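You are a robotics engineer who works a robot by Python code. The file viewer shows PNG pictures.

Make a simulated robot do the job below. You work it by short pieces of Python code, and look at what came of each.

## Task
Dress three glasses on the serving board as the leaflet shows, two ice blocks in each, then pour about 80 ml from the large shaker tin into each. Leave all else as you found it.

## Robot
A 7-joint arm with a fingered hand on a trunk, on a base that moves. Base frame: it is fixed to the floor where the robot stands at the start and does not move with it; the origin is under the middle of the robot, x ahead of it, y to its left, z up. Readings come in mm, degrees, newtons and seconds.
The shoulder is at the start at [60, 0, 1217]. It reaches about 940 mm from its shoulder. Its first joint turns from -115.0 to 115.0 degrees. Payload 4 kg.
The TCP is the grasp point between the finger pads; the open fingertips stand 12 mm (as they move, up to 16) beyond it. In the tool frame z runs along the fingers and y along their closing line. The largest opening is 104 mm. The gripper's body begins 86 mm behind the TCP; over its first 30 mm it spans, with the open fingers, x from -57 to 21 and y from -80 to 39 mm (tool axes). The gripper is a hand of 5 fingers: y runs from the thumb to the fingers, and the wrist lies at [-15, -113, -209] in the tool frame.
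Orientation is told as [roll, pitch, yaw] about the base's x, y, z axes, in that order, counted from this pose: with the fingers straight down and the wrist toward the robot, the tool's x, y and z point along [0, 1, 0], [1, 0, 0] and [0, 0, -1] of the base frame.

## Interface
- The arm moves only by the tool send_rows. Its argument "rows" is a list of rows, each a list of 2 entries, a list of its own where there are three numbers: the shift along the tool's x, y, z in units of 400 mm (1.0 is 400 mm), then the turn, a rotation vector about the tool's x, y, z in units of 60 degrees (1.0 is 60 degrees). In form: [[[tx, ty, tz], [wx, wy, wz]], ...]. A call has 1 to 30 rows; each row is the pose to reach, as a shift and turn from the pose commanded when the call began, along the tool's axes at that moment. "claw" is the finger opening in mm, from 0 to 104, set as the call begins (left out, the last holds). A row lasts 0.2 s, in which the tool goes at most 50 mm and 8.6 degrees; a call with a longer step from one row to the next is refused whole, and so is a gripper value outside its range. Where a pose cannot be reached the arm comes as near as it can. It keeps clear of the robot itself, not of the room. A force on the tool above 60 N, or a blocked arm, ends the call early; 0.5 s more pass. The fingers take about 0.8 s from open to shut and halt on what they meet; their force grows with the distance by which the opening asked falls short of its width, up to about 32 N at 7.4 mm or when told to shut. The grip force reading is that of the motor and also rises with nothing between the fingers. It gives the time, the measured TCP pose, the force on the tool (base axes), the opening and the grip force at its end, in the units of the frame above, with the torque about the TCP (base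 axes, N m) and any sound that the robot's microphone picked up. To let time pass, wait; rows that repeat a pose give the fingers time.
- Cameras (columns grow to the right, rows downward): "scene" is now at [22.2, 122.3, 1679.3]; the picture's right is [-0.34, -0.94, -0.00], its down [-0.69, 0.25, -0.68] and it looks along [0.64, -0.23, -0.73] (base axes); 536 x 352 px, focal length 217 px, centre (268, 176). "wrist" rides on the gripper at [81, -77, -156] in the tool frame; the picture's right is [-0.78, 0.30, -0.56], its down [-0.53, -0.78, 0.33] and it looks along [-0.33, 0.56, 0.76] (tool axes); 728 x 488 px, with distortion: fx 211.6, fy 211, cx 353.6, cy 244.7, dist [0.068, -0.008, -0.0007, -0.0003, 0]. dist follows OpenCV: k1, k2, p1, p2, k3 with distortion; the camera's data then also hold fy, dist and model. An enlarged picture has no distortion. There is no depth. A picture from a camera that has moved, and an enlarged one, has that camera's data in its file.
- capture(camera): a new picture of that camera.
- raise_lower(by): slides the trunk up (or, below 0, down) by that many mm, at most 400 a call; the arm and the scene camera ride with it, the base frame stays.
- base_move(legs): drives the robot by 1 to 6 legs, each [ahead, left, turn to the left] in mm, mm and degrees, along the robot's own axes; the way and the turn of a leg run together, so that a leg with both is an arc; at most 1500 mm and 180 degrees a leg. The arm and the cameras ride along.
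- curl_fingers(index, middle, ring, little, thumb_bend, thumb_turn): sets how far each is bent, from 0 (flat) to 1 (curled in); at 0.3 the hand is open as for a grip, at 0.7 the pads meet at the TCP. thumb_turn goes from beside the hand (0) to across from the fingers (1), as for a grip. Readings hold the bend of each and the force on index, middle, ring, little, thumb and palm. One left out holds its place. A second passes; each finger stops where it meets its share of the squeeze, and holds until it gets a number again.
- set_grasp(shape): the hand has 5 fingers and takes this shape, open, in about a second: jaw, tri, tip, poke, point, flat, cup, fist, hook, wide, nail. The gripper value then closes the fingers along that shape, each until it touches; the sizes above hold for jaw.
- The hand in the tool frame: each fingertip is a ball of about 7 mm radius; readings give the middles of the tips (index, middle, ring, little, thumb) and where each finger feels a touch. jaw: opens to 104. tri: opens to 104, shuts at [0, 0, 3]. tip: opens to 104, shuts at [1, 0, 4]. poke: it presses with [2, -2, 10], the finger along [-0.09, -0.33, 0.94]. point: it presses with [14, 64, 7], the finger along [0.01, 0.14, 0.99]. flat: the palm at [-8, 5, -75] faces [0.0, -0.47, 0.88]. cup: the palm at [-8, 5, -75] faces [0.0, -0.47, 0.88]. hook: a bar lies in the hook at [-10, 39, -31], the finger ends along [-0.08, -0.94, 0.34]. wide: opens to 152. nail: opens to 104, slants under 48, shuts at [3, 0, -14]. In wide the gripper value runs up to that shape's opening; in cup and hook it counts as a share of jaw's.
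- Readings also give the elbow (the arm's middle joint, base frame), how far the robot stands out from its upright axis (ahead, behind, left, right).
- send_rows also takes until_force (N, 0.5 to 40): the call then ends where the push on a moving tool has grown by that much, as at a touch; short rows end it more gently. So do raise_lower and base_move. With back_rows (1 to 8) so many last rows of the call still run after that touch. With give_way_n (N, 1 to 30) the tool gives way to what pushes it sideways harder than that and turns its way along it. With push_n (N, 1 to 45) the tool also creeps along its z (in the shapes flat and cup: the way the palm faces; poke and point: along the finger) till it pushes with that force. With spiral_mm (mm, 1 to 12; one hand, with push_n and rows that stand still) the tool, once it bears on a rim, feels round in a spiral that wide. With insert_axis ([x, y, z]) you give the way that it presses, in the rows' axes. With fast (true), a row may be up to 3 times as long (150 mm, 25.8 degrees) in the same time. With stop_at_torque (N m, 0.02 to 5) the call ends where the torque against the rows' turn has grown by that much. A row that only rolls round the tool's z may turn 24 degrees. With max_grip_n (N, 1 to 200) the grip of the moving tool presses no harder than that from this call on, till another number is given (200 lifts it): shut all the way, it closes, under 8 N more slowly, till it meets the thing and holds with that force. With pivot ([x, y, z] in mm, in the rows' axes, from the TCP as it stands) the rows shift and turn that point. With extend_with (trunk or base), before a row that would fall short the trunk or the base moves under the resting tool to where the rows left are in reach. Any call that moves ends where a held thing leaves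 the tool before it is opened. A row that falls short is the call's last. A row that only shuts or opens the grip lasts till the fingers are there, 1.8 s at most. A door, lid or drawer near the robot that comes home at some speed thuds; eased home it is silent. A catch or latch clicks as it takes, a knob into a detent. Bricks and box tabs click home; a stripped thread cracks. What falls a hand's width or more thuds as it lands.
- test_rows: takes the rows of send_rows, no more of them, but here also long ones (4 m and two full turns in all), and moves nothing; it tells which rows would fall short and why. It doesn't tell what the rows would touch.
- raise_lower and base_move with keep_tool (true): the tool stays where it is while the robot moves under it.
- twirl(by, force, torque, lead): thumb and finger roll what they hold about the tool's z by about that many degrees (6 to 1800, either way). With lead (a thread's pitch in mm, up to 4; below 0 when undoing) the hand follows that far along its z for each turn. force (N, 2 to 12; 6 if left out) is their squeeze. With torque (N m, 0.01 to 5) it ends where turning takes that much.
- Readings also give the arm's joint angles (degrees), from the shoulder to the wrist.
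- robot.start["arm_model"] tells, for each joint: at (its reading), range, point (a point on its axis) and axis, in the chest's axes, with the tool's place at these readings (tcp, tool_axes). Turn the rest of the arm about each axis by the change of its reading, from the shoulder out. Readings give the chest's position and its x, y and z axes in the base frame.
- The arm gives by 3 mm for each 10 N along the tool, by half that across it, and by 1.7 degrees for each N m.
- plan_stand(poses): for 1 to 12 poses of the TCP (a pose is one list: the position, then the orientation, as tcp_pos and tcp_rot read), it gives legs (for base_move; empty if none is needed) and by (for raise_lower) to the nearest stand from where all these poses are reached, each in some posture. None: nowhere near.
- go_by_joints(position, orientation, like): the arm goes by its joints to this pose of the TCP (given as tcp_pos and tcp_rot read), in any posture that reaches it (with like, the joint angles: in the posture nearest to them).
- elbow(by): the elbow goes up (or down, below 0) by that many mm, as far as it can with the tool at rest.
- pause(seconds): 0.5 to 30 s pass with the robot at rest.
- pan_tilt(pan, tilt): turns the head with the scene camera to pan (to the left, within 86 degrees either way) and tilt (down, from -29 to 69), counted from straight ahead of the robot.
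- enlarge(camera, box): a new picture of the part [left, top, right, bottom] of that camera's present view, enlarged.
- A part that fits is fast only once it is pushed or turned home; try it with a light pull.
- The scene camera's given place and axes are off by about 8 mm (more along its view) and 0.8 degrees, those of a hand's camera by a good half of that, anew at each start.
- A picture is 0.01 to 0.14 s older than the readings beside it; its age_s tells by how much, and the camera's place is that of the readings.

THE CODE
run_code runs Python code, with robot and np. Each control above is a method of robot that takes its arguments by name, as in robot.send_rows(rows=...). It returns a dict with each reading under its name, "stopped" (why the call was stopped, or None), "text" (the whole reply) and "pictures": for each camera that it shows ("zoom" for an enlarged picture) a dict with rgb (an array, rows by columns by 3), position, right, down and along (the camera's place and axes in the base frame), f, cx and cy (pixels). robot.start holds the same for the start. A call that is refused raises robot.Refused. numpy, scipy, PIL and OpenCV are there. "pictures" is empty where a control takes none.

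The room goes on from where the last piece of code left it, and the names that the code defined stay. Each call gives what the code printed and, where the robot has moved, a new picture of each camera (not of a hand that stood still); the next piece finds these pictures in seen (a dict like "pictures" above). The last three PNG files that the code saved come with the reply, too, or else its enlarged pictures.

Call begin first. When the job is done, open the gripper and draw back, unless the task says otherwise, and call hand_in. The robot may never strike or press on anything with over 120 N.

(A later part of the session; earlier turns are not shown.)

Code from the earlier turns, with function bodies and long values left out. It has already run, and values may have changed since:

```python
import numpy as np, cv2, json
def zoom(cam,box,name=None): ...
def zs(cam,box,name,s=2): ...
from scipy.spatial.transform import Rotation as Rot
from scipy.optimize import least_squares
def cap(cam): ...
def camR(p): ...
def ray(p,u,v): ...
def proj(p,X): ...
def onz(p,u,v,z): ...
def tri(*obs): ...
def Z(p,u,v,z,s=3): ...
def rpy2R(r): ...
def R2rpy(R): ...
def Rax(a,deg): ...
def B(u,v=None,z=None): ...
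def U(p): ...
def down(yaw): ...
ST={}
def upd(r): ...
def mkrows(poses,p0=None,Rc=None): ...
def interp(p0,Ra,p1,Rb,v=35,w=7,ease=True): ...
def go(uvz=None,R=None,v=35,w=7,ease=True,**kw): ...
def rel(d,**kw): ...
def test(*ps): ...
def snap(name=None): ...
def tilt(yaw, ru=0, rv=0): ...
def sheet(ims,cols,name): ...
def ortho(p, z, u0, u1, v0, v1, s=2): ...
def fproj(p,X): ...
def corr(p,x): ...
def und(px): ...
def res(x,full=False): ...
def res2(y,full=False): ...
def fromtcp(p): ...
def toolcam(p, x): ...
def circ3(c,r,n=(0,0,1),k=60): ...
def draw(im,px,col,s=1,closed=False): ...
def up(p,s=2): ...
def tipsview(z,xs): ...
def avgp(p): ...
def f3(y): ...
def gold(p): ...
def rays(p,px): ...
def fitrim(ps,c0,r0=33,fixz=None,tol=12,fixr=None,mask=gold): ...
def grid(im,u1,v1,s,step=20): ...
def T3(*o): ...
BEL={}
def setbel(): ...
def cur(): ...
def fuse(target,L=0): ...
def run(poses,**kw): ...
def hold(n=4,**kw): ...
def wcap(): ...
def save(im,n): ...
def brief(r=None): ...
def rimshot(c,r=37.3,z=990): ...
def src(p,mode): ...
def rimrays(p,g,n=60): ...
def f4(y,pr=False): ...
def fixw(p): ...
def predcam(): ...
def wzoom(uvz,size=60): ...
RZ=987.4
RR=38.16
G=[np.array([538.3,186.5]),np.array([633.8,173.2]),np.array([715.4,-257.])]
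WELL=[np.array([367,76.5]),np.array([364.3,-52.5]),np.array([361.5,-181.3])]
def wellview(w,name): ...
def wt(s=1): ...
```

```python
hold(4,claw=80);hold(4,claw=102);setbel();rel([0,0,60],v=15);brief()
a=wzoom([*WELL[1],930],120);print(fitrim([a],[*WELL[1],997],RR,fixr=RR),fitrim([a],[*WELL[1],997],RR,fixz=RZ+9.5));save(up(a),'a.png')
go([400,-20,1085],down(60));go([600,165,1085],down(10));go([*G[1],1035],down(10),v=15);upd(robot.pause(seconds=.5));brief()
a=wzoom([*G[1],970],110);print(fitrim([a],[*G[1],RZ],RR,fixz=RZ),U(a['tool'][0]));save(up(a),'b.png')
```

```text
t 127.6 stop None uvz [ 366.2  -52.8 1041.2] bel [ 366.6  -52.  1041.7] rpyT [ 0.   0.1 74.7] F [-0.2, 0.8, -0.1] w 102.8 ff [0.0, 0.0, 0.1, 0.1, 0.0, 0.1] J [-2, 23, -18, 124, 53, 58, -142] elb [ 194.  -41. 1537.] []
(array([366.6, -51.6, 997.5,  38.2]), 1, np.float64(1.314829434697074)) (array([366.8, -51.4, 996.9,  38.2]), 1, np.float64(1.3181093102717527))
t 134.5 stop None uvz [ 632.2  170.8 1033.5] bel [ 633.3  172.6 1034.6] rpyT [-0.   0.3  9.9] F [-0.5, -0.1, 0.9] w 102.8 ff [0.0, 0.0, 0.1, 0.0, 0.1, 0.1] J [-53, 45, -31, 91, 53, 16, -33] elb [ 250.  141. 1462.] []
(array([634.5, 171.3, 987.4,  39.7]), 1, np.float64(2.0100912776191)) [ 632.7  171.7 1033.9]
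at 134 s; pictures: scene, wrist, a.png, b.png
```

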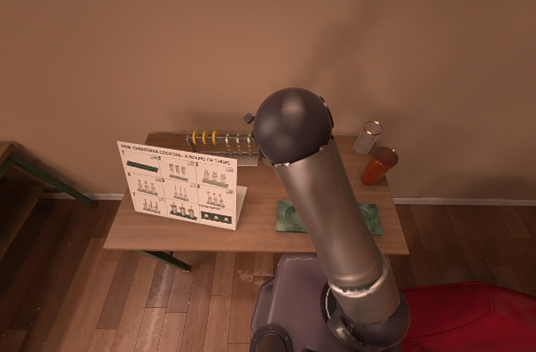

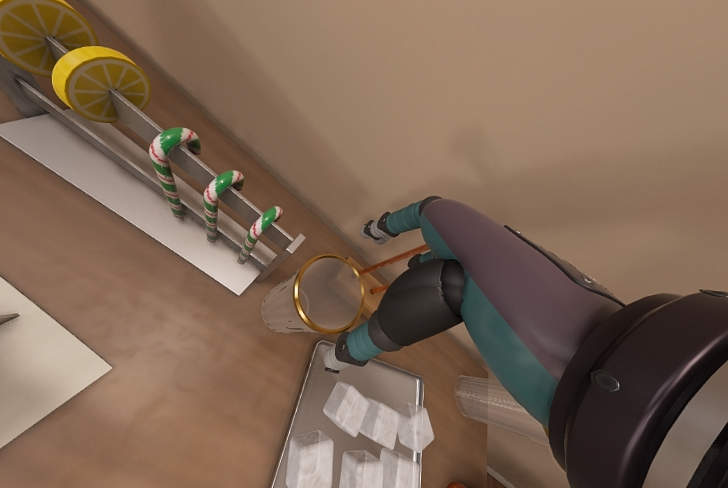

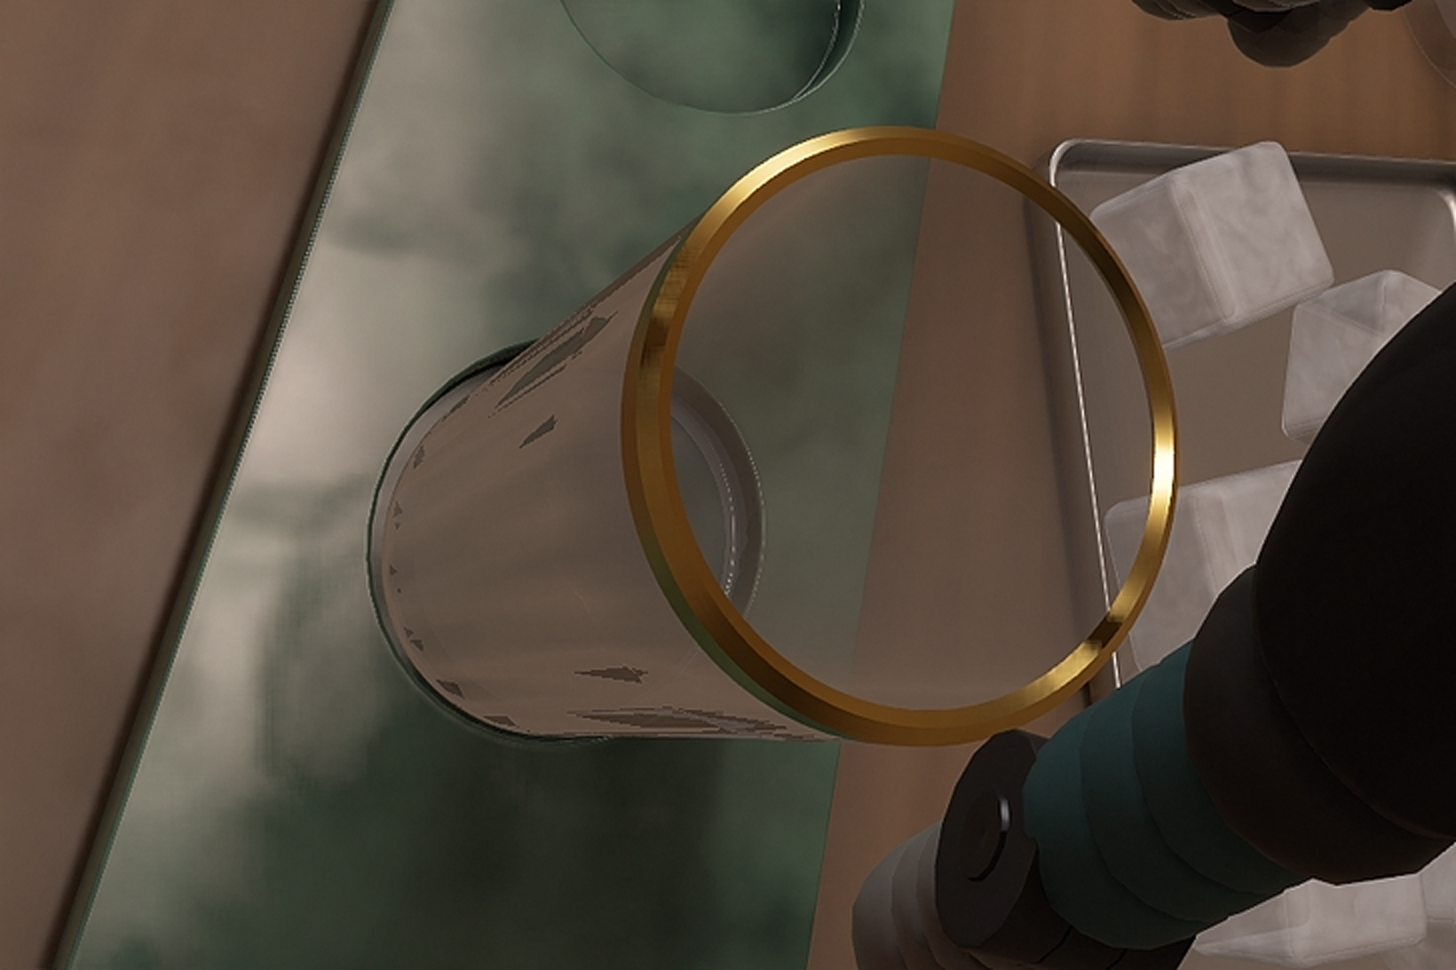

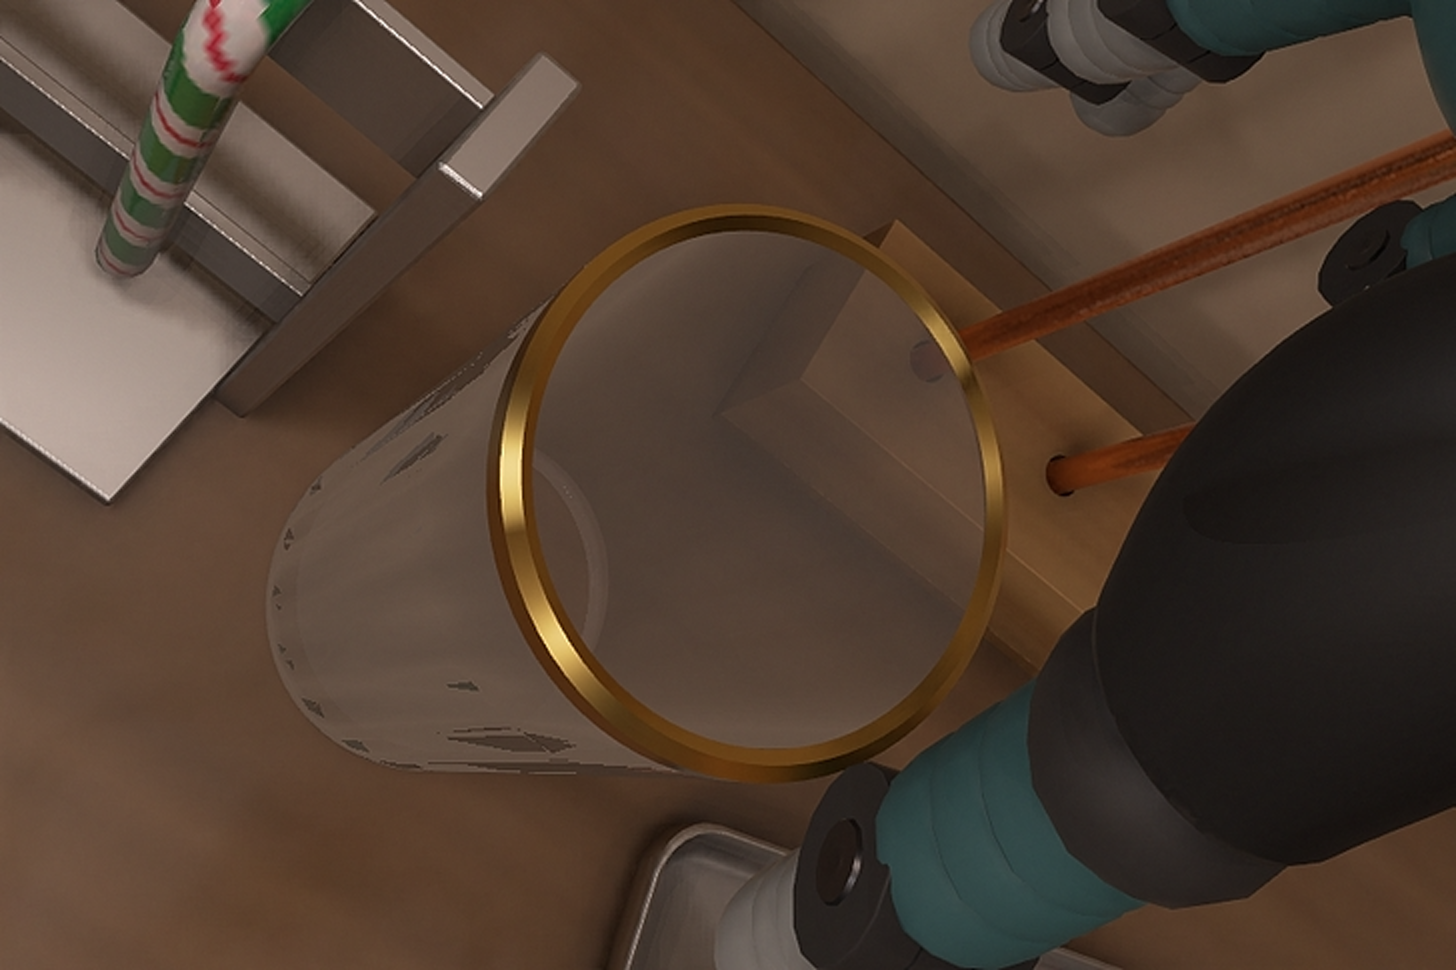

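```python
go([633.8,173.0,1005],v=15,claw=98)
go([633.8,173.0,973],v=8,until_force=4);brief()
hold(8,claw=60,max_grip_n=18);brief()
rel([0,0,10],v=5);rel([-40,-8,35],v=12);brief()
go([500,165,1025],down(20),v=25);go([390,120,1025],down(50),v=20)
go([*WELL[0],1020],down(50),v=15);go([*WELL[0],997],v=10);upd(robot.pause(seconds=0.5));brief()
a=wellview(WELL[0],'a.png')
```

```text
t 137.7 stop None uvz [635.6 172.9 972.3] bel [634.2 173.  972.8] rpyT [-0.   0.3  9.9] F [-0.7, 0.3, 0.2] w 95.2 ff [0.0, 0.0, 0.0, 0.0, 0.0, 0.0] J [-45, 50, -18, 91, 56, 7, -40] elb [ 288.  126. 1443.] []
t 140.4 stop None uvz [635.7 173.  972.3] bel [634.2 173.  972.8] rpyT [-0.   0.1  9.9] F [0.2, 0.6, -0.6] w 84.1 ff [6.5, 7.6, 0.1, 0.0, 14.0, 0.1] J [-45, 50, -18, 91, 56, 7, -40] elb [ 291.  123. 1441.] ['touch: [[7.5, 38.6, 4.9], [-7.2, 39.8, 3.9], -, -, [2.6, -36.0, -18.7]]']
t 143.7 stop None uvz [ 593.8  165.6 1017.8] bel [ 594.1  165.2 1017.9] rpyT [0.2 0.2 9.9] F [0.0, 0.0, -3.5] w 81.1 ff [7.3, 7.6, 0.0, 0.0, 14.7, 0.0] J [-50, 40, -22, 100, 54, 8, -38] elb [ 239.  117. 1483.] ['touch: [[8.2, 36.1, 4.8], [-6.7, 37.6, 4.0], -, -, [1.1, -37.8, -19.9]]']
t 151.9 stop None uvz [368.5  77.4 995.7] bel [367.2  76.7 996.8] rpyT [-0.2  0.1 50.1] F [0.6, -0.1, -3.7] w 80.2 ff [7.2, 7.8, 0.0, 0.0, 14.5, 0.0] J [38, 39, 57, 139, 10, -4, -70] elb [ 191. -188. 1488.] ['touch: [[8.0, 36.8, 5.3], [-7.7, 37.7, 3.9], -, -, [1.9, -38.2, -18.2]]']
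tool [368.   76.7 995.5]
at 152 s; pictures: scene, wrist, a.png
```

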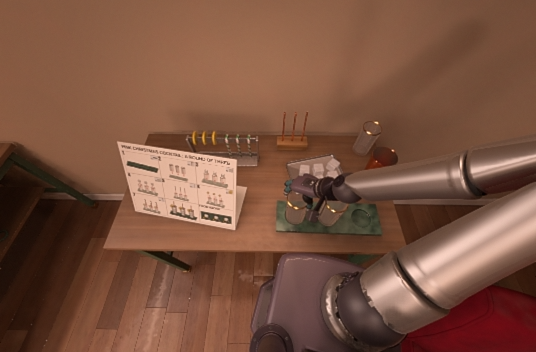

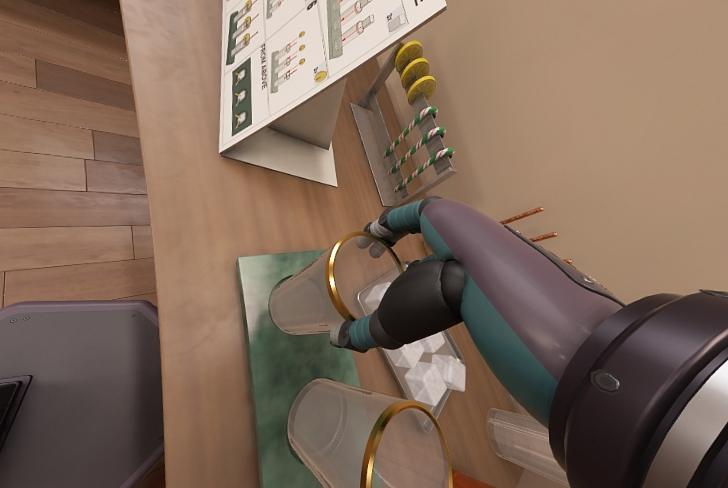

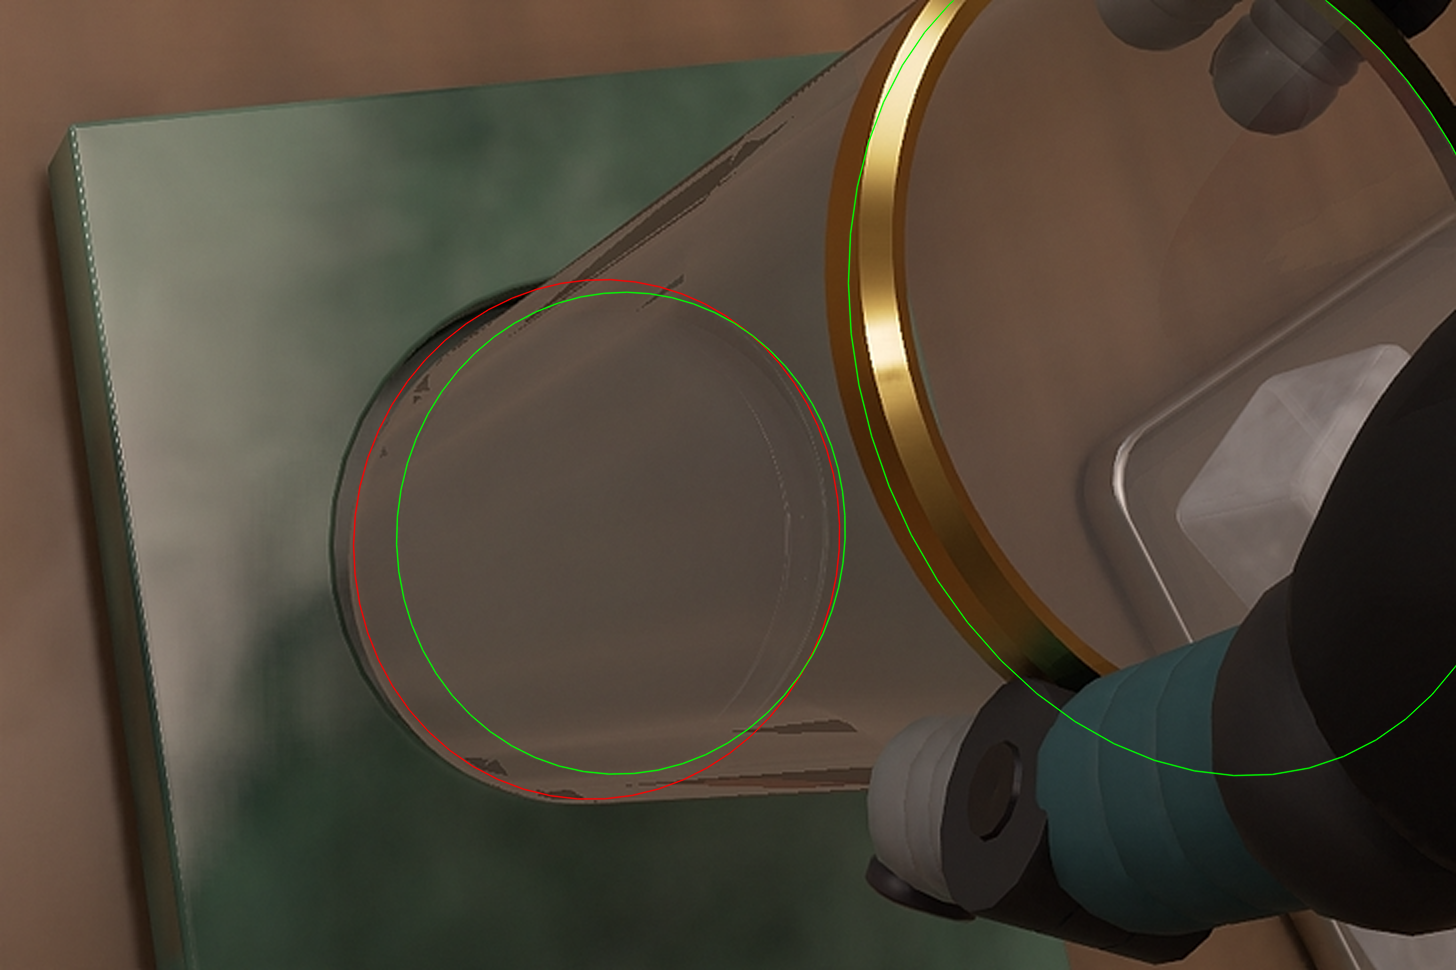

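```python
def circfit(p,pts,z,r=None,s=2):
    X=np.array([U(onz(p,(u+.5)/s-.5,(v+.5)/s-.5,z)) for u,v in pts])[:,:2]
    f=lambda x:np.linalg.norm(X-x[:2],axis=1)-(x[2] if r is None else r)
    o=least_squares(f,np.r_[X.mean(0)+[1,1],35]);return np.r_[o.x[:2],o.x[2] if r is None else r,np.std(o.fun)]
t=U(a['tool'][0])
wl=circfit(a,[(331,540),(350,430),(410,353),(480,300),(545,280),(345,640),(400,730),(825,540),(815,620)],863);print('well',wl)
gb=circfit(a,[(349,540),(362,455),(405,378),(365,640),(415,725),(480,780),(560,802)],t[2]-127+2,35);print('bottom',gb,circfit(a,[(349,540),(362,455),(405,378),(365,640),(415,725),(480,780),(560,802)],t[2]-125))
b=wzoom([*WELL[0],1000],90);save(up(b),'a.png')
print('rim',fitrim([b],[*t[:2],t[2]+14.4],RR,fixz=t[2]+14.4,fixr=RR),t)
```

```text
well [364.3  77.   38.1   0.3]
bottom [361.3  75.8  35.    0.5] [364.   76.2  37.2   0.2]
rim (array([ 370.2,   78.6, 1009.9,   38.2]), 1, np.float64(1.8838658674020217)) [368.   76.7 995.5]
at 152 s; pictures: a.png
```

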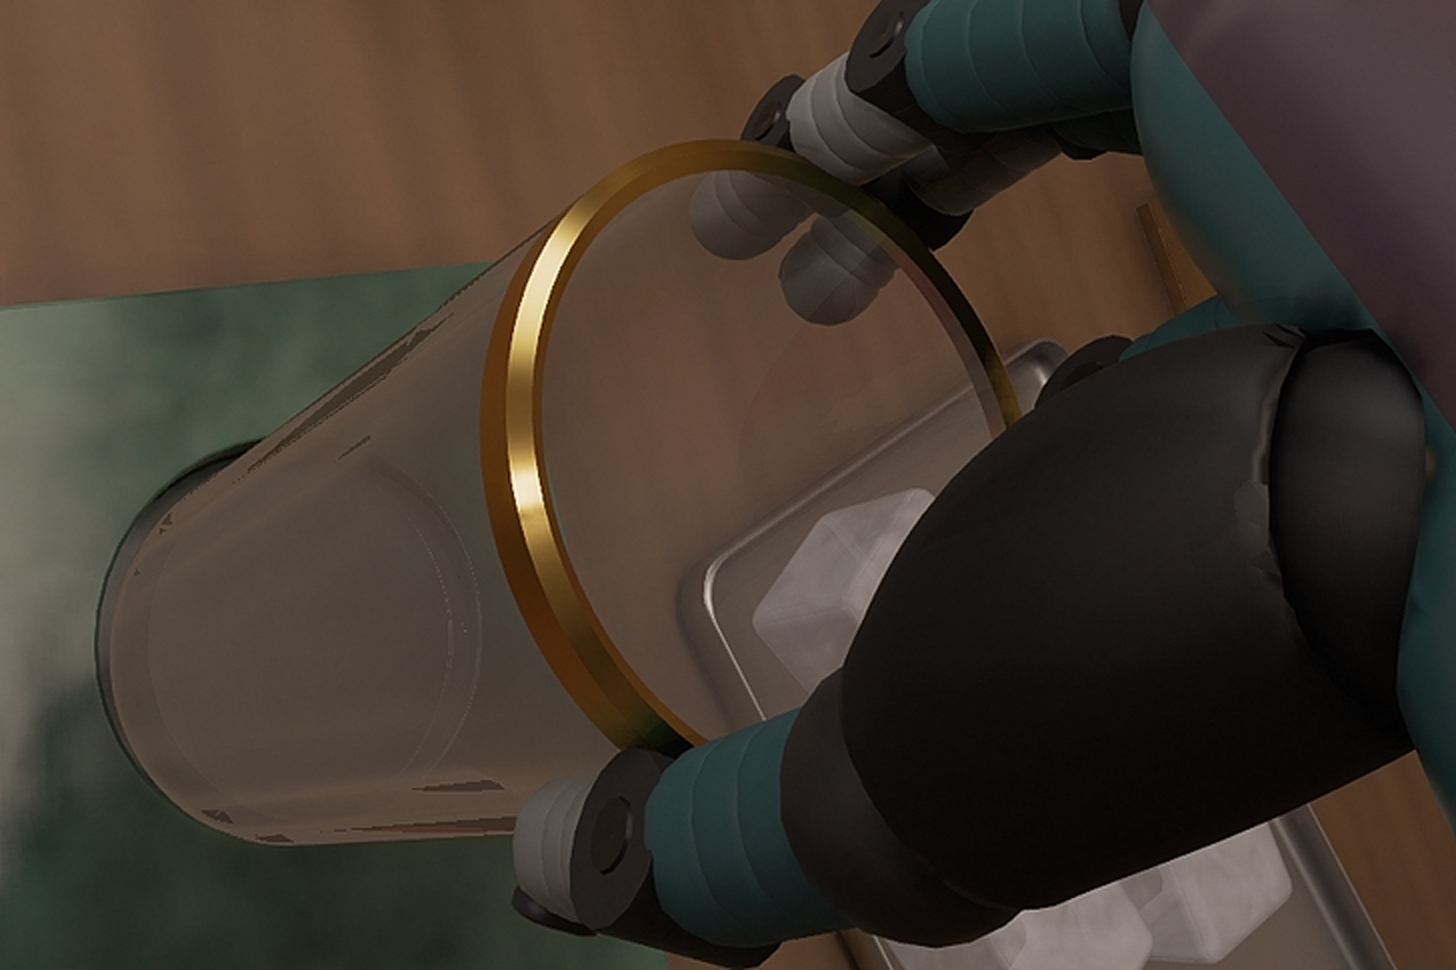

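```python
def align(bot,top,target):
    bot=B(bot);ax=B(top)-bot;ax/=np.linalg.norm(ax);k=np.cross(ax,[0,0,1]);Q=Rot.from_rotvec(k).as_matrix()
    return Q,bot,B(target)
def applyQ(Q,frm,to,tool,**kw):
    # tool: measured tool pose in the picture; moves relative to the belief
    p,R=cur();d=Q@(tool[0]-frm)+to-tool[0];return go(U(p+d),Q@R,**kw)
Q,f_,t_=align([362.5,76,868.5],[370.2,78.6,1010],[364.3,77,868.5]);applyQ(Q,f_,t_,a['tool'],v=4,w=1)
upd(robot.pause(seconds=.5));a=wellview(WELL[0],'a.png')
rel([0,0,-20],v=2.5,ease=False,until_force=2.5);brief();a=wellview(WELL[0],'b.png')
```

```text
tool [361.7  75.2 996.7]
STOPPED stopped in row 9: the force on the tool changed by as much as was asked; the commanded pose now lies on the row's line, as far along as the tool got
t 156.2 stop stopped in row 9: the force on the tool changed by as much as was asked; the commanded pose now lies on the row's line, as far along as the tool got uvz [362.5  74.7 981.2] bel [362.5  74.7 981.2] rpyT [-1.6 -2.9 50. ] F [-0.8, -0.1, -3.1] w 80.2 ff [7.1, 7.9, 0.1, 0.0, 14.7, 0.0] J [41, 45, 56, 141, 6, -11, -72] elb [ 200. -216. 1464.] ['touch: [[8.1, 37.3, 4.8], [-6.2, 37.4, 3.6], -, -, [1.1, -37.9, 3.8]]']
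tool [363.   74.7 981.6]
at 156 s; pictures: scene, wrist, a.png, b.png
```

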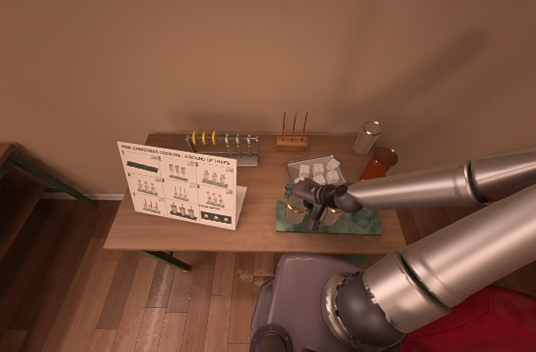

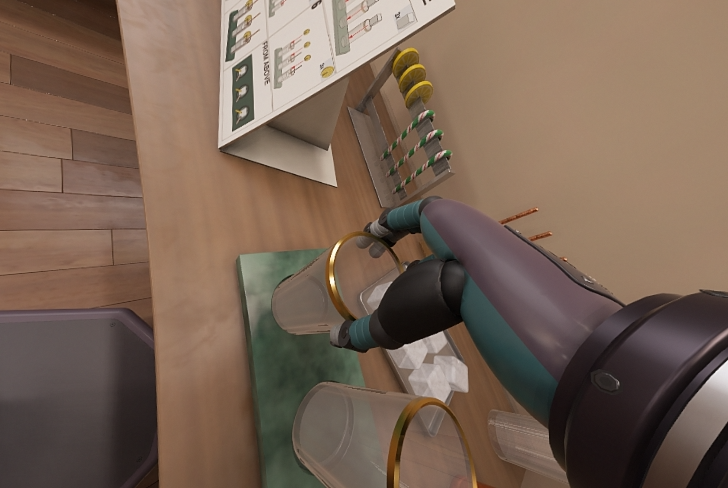

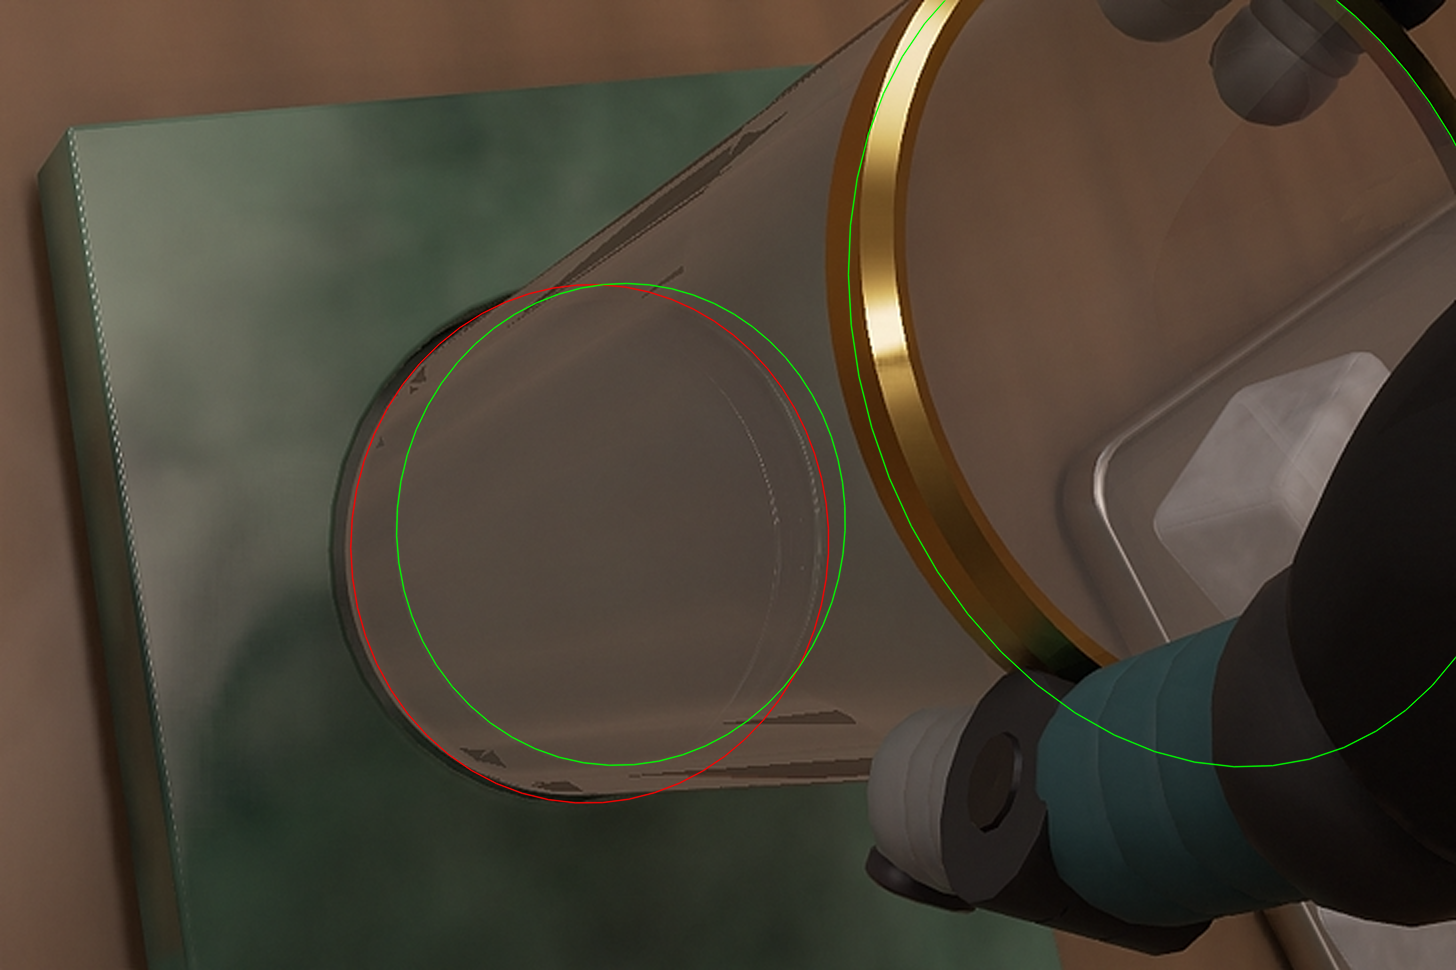

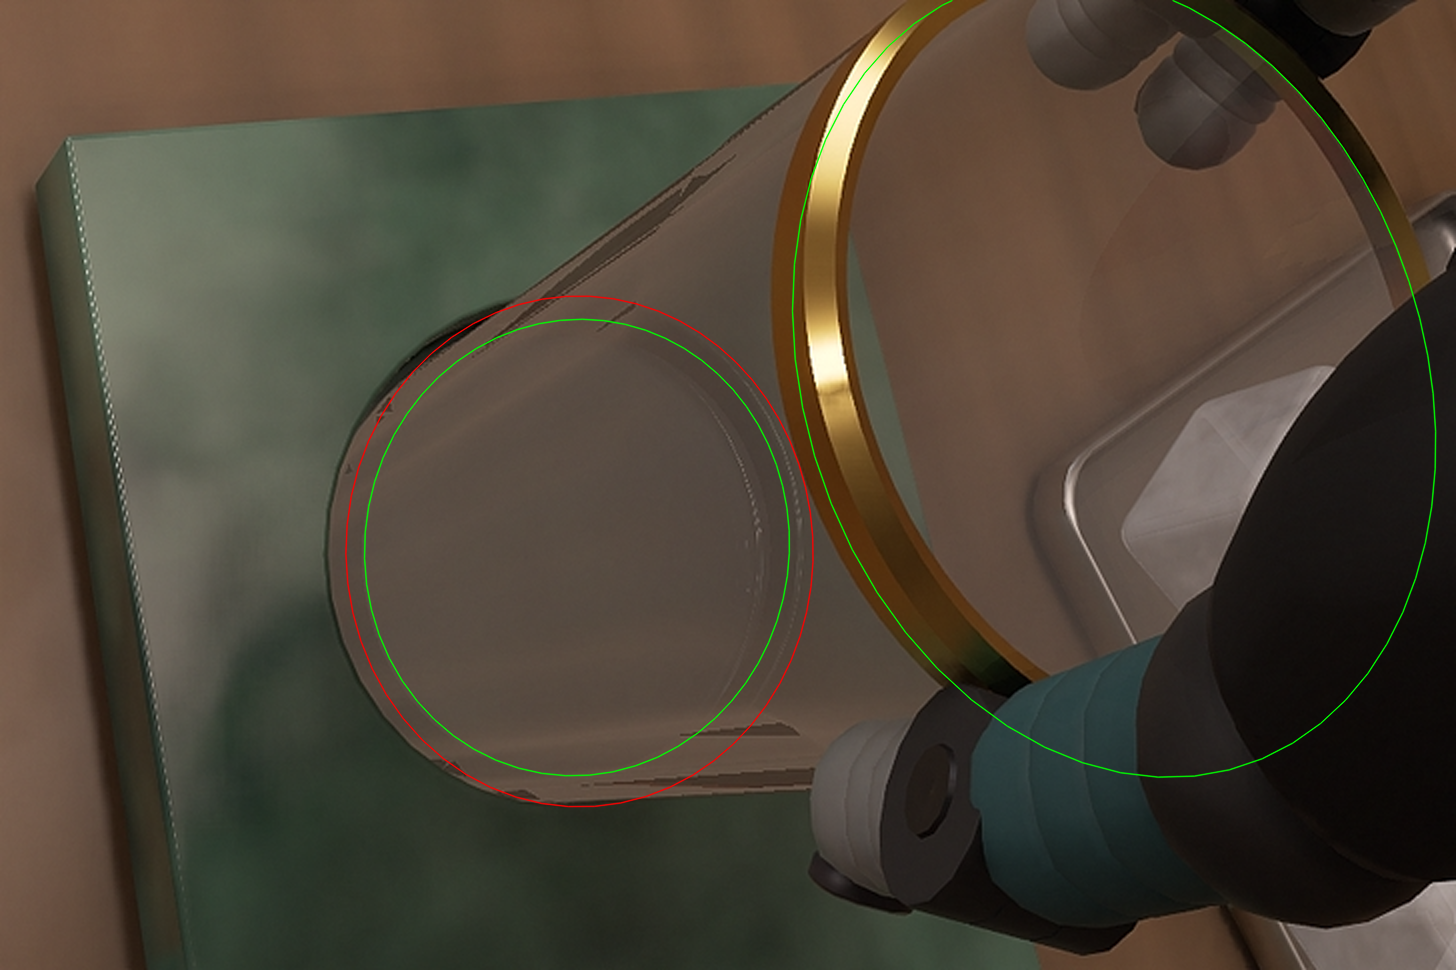

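```python
for i in range(5):
    f=wt();print(U(ST['tcp_pos']),U(f).round(2).tolist())
    if f[2]>-1.5:break
    rel([0,0,-0.8])
hold(4,claw=86);hold(4,claw=100);setbel();rel([0,0,60],v=15);brief()
a=wzoom([*WELL[0],930],120);print(fitrim([a],[*WELL[0],997],RR,fixr=RR),fitrim([a],[*WELL[0],997],RR,fixz=RZ+9.5));save(up(a),'a.png')
print(test(([420,50,1100],down(45)),([620,-150,1110],down(45)),([*G[2],1090],down(45)),([*G[2],973],down(45))))
go([420,50,1100],down(45));go([620,-150,1110],down(45));go([*G[2],1090],down(45));brief()
go([*G[2],1040],v=15);upd(robot.pause(seconds=.5));brief()
a=wzoom([*G[2],970],110);print(fitrim([a],[*G[2],RZ],RR,fixz=RZ),U(a['tool'][0]));save(up(a),'b.png')
```

```text
[362.6  74.8 981.2] [-0.01, -0.02, -3.45]
[362.9  74.9 980.8] [0.53, 0.21, 0.5]
t 168.4 stop None uvz [ 362.5   75.7 1041.1] bel [ 362.4   75.2 1041.4] rpyT [-1.8 -2.9 50.2] F [1.2, 0.0, -0.4] w 95.9 ff [0.0, 0.1, 0.0, 0.1, 0.0, 0.0] J [53, 33, 72, 141, 10, 1, -66] elb [ 133. -189. 1514.] []
(array([365.3,  77.5, 997.7,  38.2]), 1, np.float64(1.5177186232763014)) (array([365.8,  77.5, 996.9,  38.2]), 1, np.float64(1.523141254984718))
every row is in reach
fingertips at the last pose, as now bent (base frame): [[778.0, -23.0, 969.0], [794.0, -32.0, 968.0], [774.0, -96.0, 1027.0], [783.0, -102.0, 1034.0], [727.0, -125.0, 970.0]]
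belief reset [ 1.9 -4.1 -2.6] [-0.3  0.1  0.4]
t 175.0 stop None uvz [ 717.3 -261.1 1087.4] bel [ 717.3 -261.1 1087.4] rpyT [ 0.1 -0.3 44.6] F [-1.2, -0.5, -0.3] w 95.9 ff [0.0, 0.0, 0.0, 0.0, 0.0, 0.0] J [26, 73, 44, 28, -6, 72, -72] elb [ 318. -229. 1320.] []
t 177.5 stop None uvz [ 713.5 -253.8 1041.8] bel [ 714.5 -255.4 1040.9] rpyT [-0.  -0.3 44.6] F [0.1, -0.3, -0.5] w 95.9 ff [0.1, 0.0, 0.1, 0.0, 0.1, 0.1] J [27, 75, 44, 34, -6, 66, -74] elb [ 314. -237. 1308.] []
(array([ 715.8, -254.7,  987.4,   38. ]), 1, np.float64(1.243805769457861)) [ 714.  -254.3 1041.7]
at 177 s; pictures: scene, wrist, a.png, b.png
```

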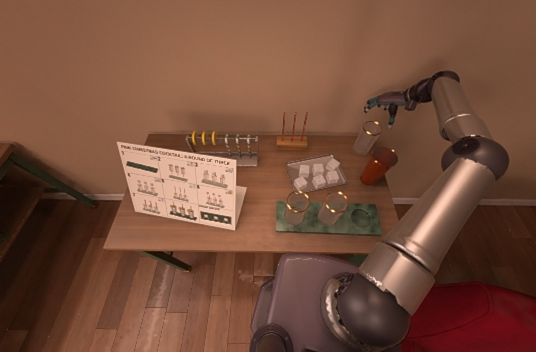

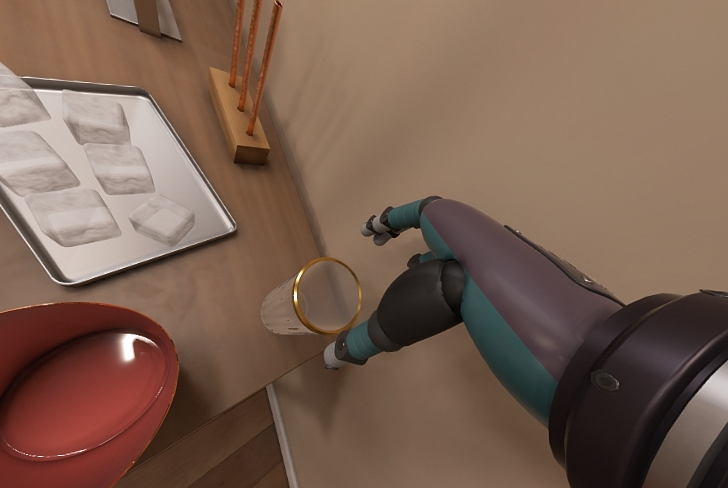

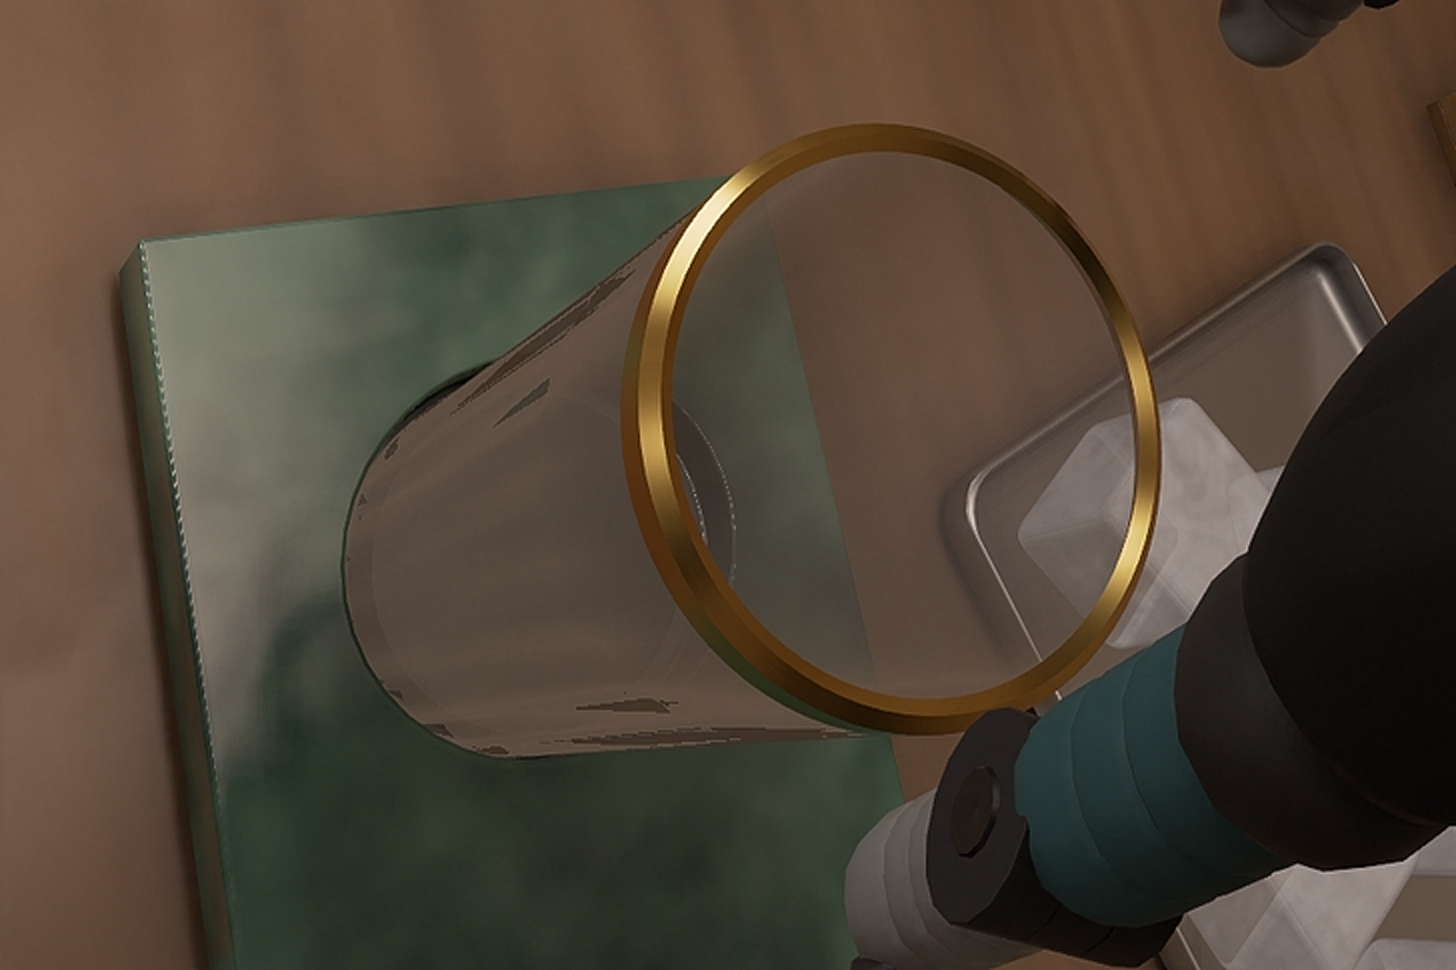

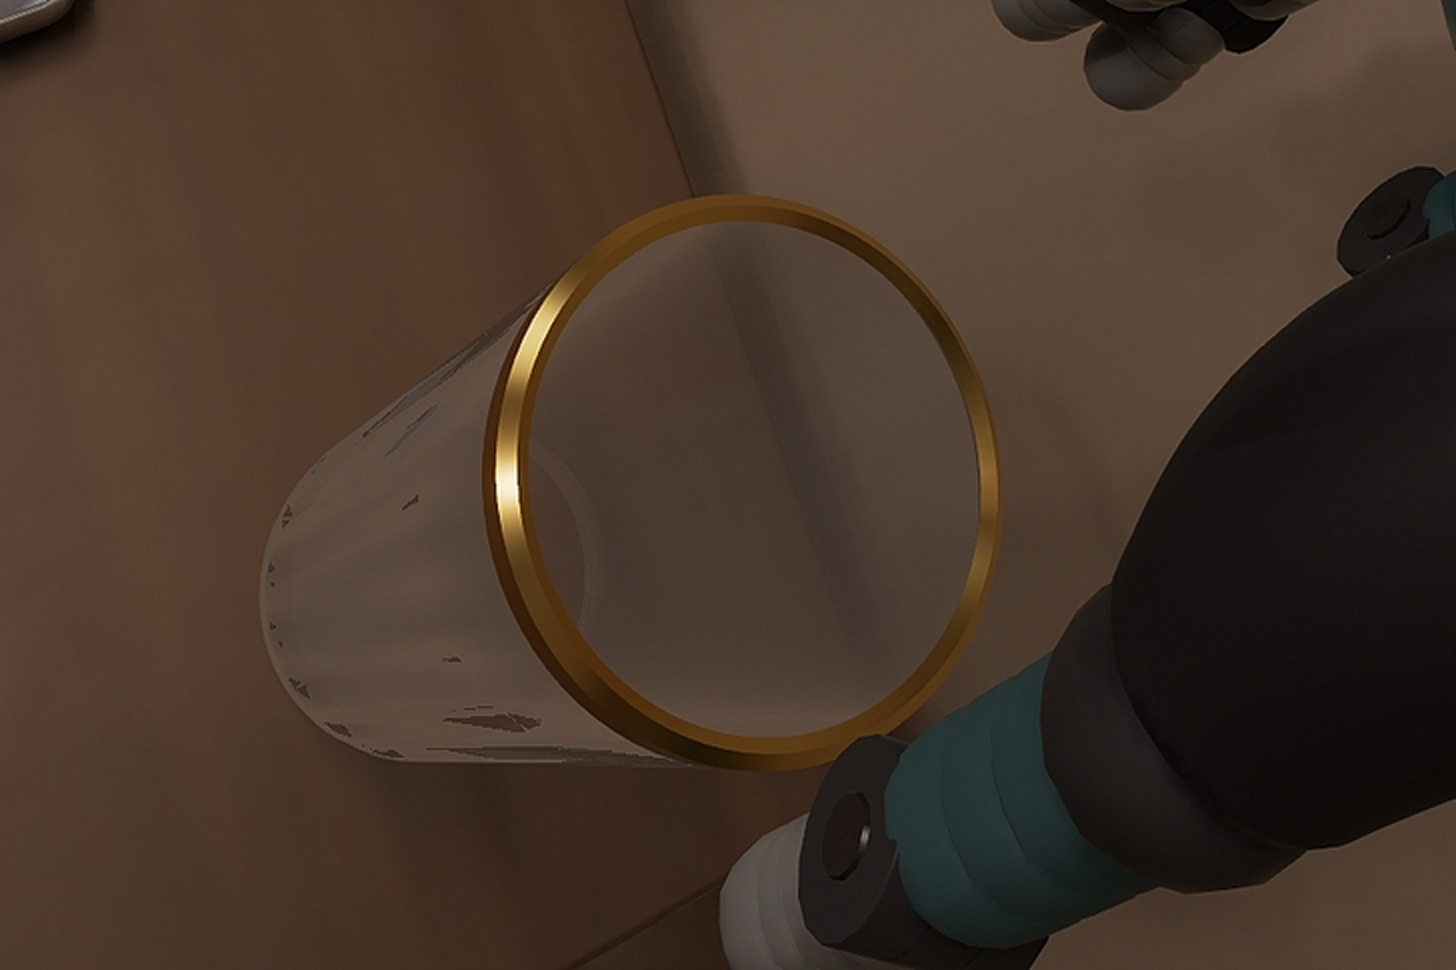

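```python
def run(poses,settle=True,**kw):
    base=cur();L=np.linalg.norm(poses[-1][0]-base[0])
    for i in range(0,len(poses),30):
        ch=poses[i:i+30]
        r=upd(robot.send_rows(rows=mkrows(ch,*base),**kw))
        if r['stopped']: print('STOPPED',r['stopped'][:90]); setbel(); return r
        if 'short' in r['text']: print('SHORT:',[l for l in r['text'].split('\n') if 'short' in l]); setbel(); return r
        base=ch[-1]
    if L>0.01 or np.abs(poses[-1][1]-BEL['R']).max()>1e-4:
        if settle and L>30:
            ex=[l for l in r['text'].split('\n') if 'sound' in l]
            if ex: print(ex)
            upd(robot.pause(seconds=0.5))
        fuse(base,L)
    return r
go([715.8,-255.2,1005],down(45),v=15,claw=100)
go([715.8,-255.2,977],v=8,until_force=4);brief()
hold(8,claw=60,max_grip_n=18);brief()
rel([0,0,10],v=5);rel([-10,10,80],v=15);brief()
go([640,-130,1070],v=20);go([470,-140,1065],down(60),v=20);go([400,-181,1040],down(70),v=20)
go([*WELL[2],1025],down(70),v=15);go([*WELL[2],1001],v=10);upd(robot.pause(seconds=0.5));brief()
a=wellview(WELL[2],'a.png')
b=wzoom([*WELL[2],1005],90);t=U(b['tool'][0]);print('rim',fitrim([b],[*t[:2],t[2]+10.4],RR,fixz=t[2]+10.4,fixr=RR),t)
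```

```text
t 181.0 stop None uvz [ 715.6 -253.1  978.2] bel [ 715.7 -254.6  977.3] rpyT [ 0.3  0.2 45.2] F [0.3, -0.7, 0.2] w 95.9 ff [0.0, 0.0, 0.1, 0.0, 0.0, 0.1] J [26, 81, 43, 32, -6, 63, -77] elb [ 321. -235. 1274.] []
t 183.4 stop None uvz [ 715.5 -253.2  978.2] bel [ 715.7 -254.6  977.3] rpyT [ 0.3  0.2 45.2] F [-0.7, -0.9, -0.1] w 73.8 ff [8.0, 7.2, 0.0, 0.1, 15.9, 0.0] J [26, 81, 43, 32, -6, 63, -77] elb [ 321. -235. 1274.] ['touch: [[8.6, 37.8, 3.7], [-8.2, 38.0, 4.6], -, -, [0.0, -37.7, 3.0]]']
t 187.3 stop None uvz [ 707.  -244.1 1067.2] bel [ 705.9 -244.7 1067.2] rpyT [ 0.3  0.2 45.2] F [0.4, 0.3, -4.3] w 73.7 ff [8.4, 7.1, 0.0, 0.0, 15.4, 0.0] J [28, 70, 43, 38, -5, 66, -72] elb [ 304. -234. 1334.] ['touch: [[8.1, 37.2, 3.9], [-8.2, 38.4, 4.1], -, -, [-0.2, -36.8, 4.0]]']
t 200.2 stop None uvz [ 360.3 -180.4 1001.4] bel [ 361.3 -181.2 1001.1] rpyT [-0.3  0.2 70.1] F [-0.3, 0.3, -4.6] w 73.7 ff [8.6, 7.4, 0.1, 0.0, 15.4, 0.1] J [75, 52, 57, 112, -9, 48, -103] elb [  62. -289. 1432.] ['touch: [[8.2, 37.8, 4.2], [-7.8, 38.2, 3.9], -, -, [0.8, -37.1, 3.6]]']
tool [ 361.3 -181.4 1001.4]
rim (array([ 363. , -180.1, 1011.8,   38.2]), 1, np.float64(1.687546800470691)) [ 361.3 -181.4 1001.4]
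at 200 s; pictures: scene, wrist, a.png
```

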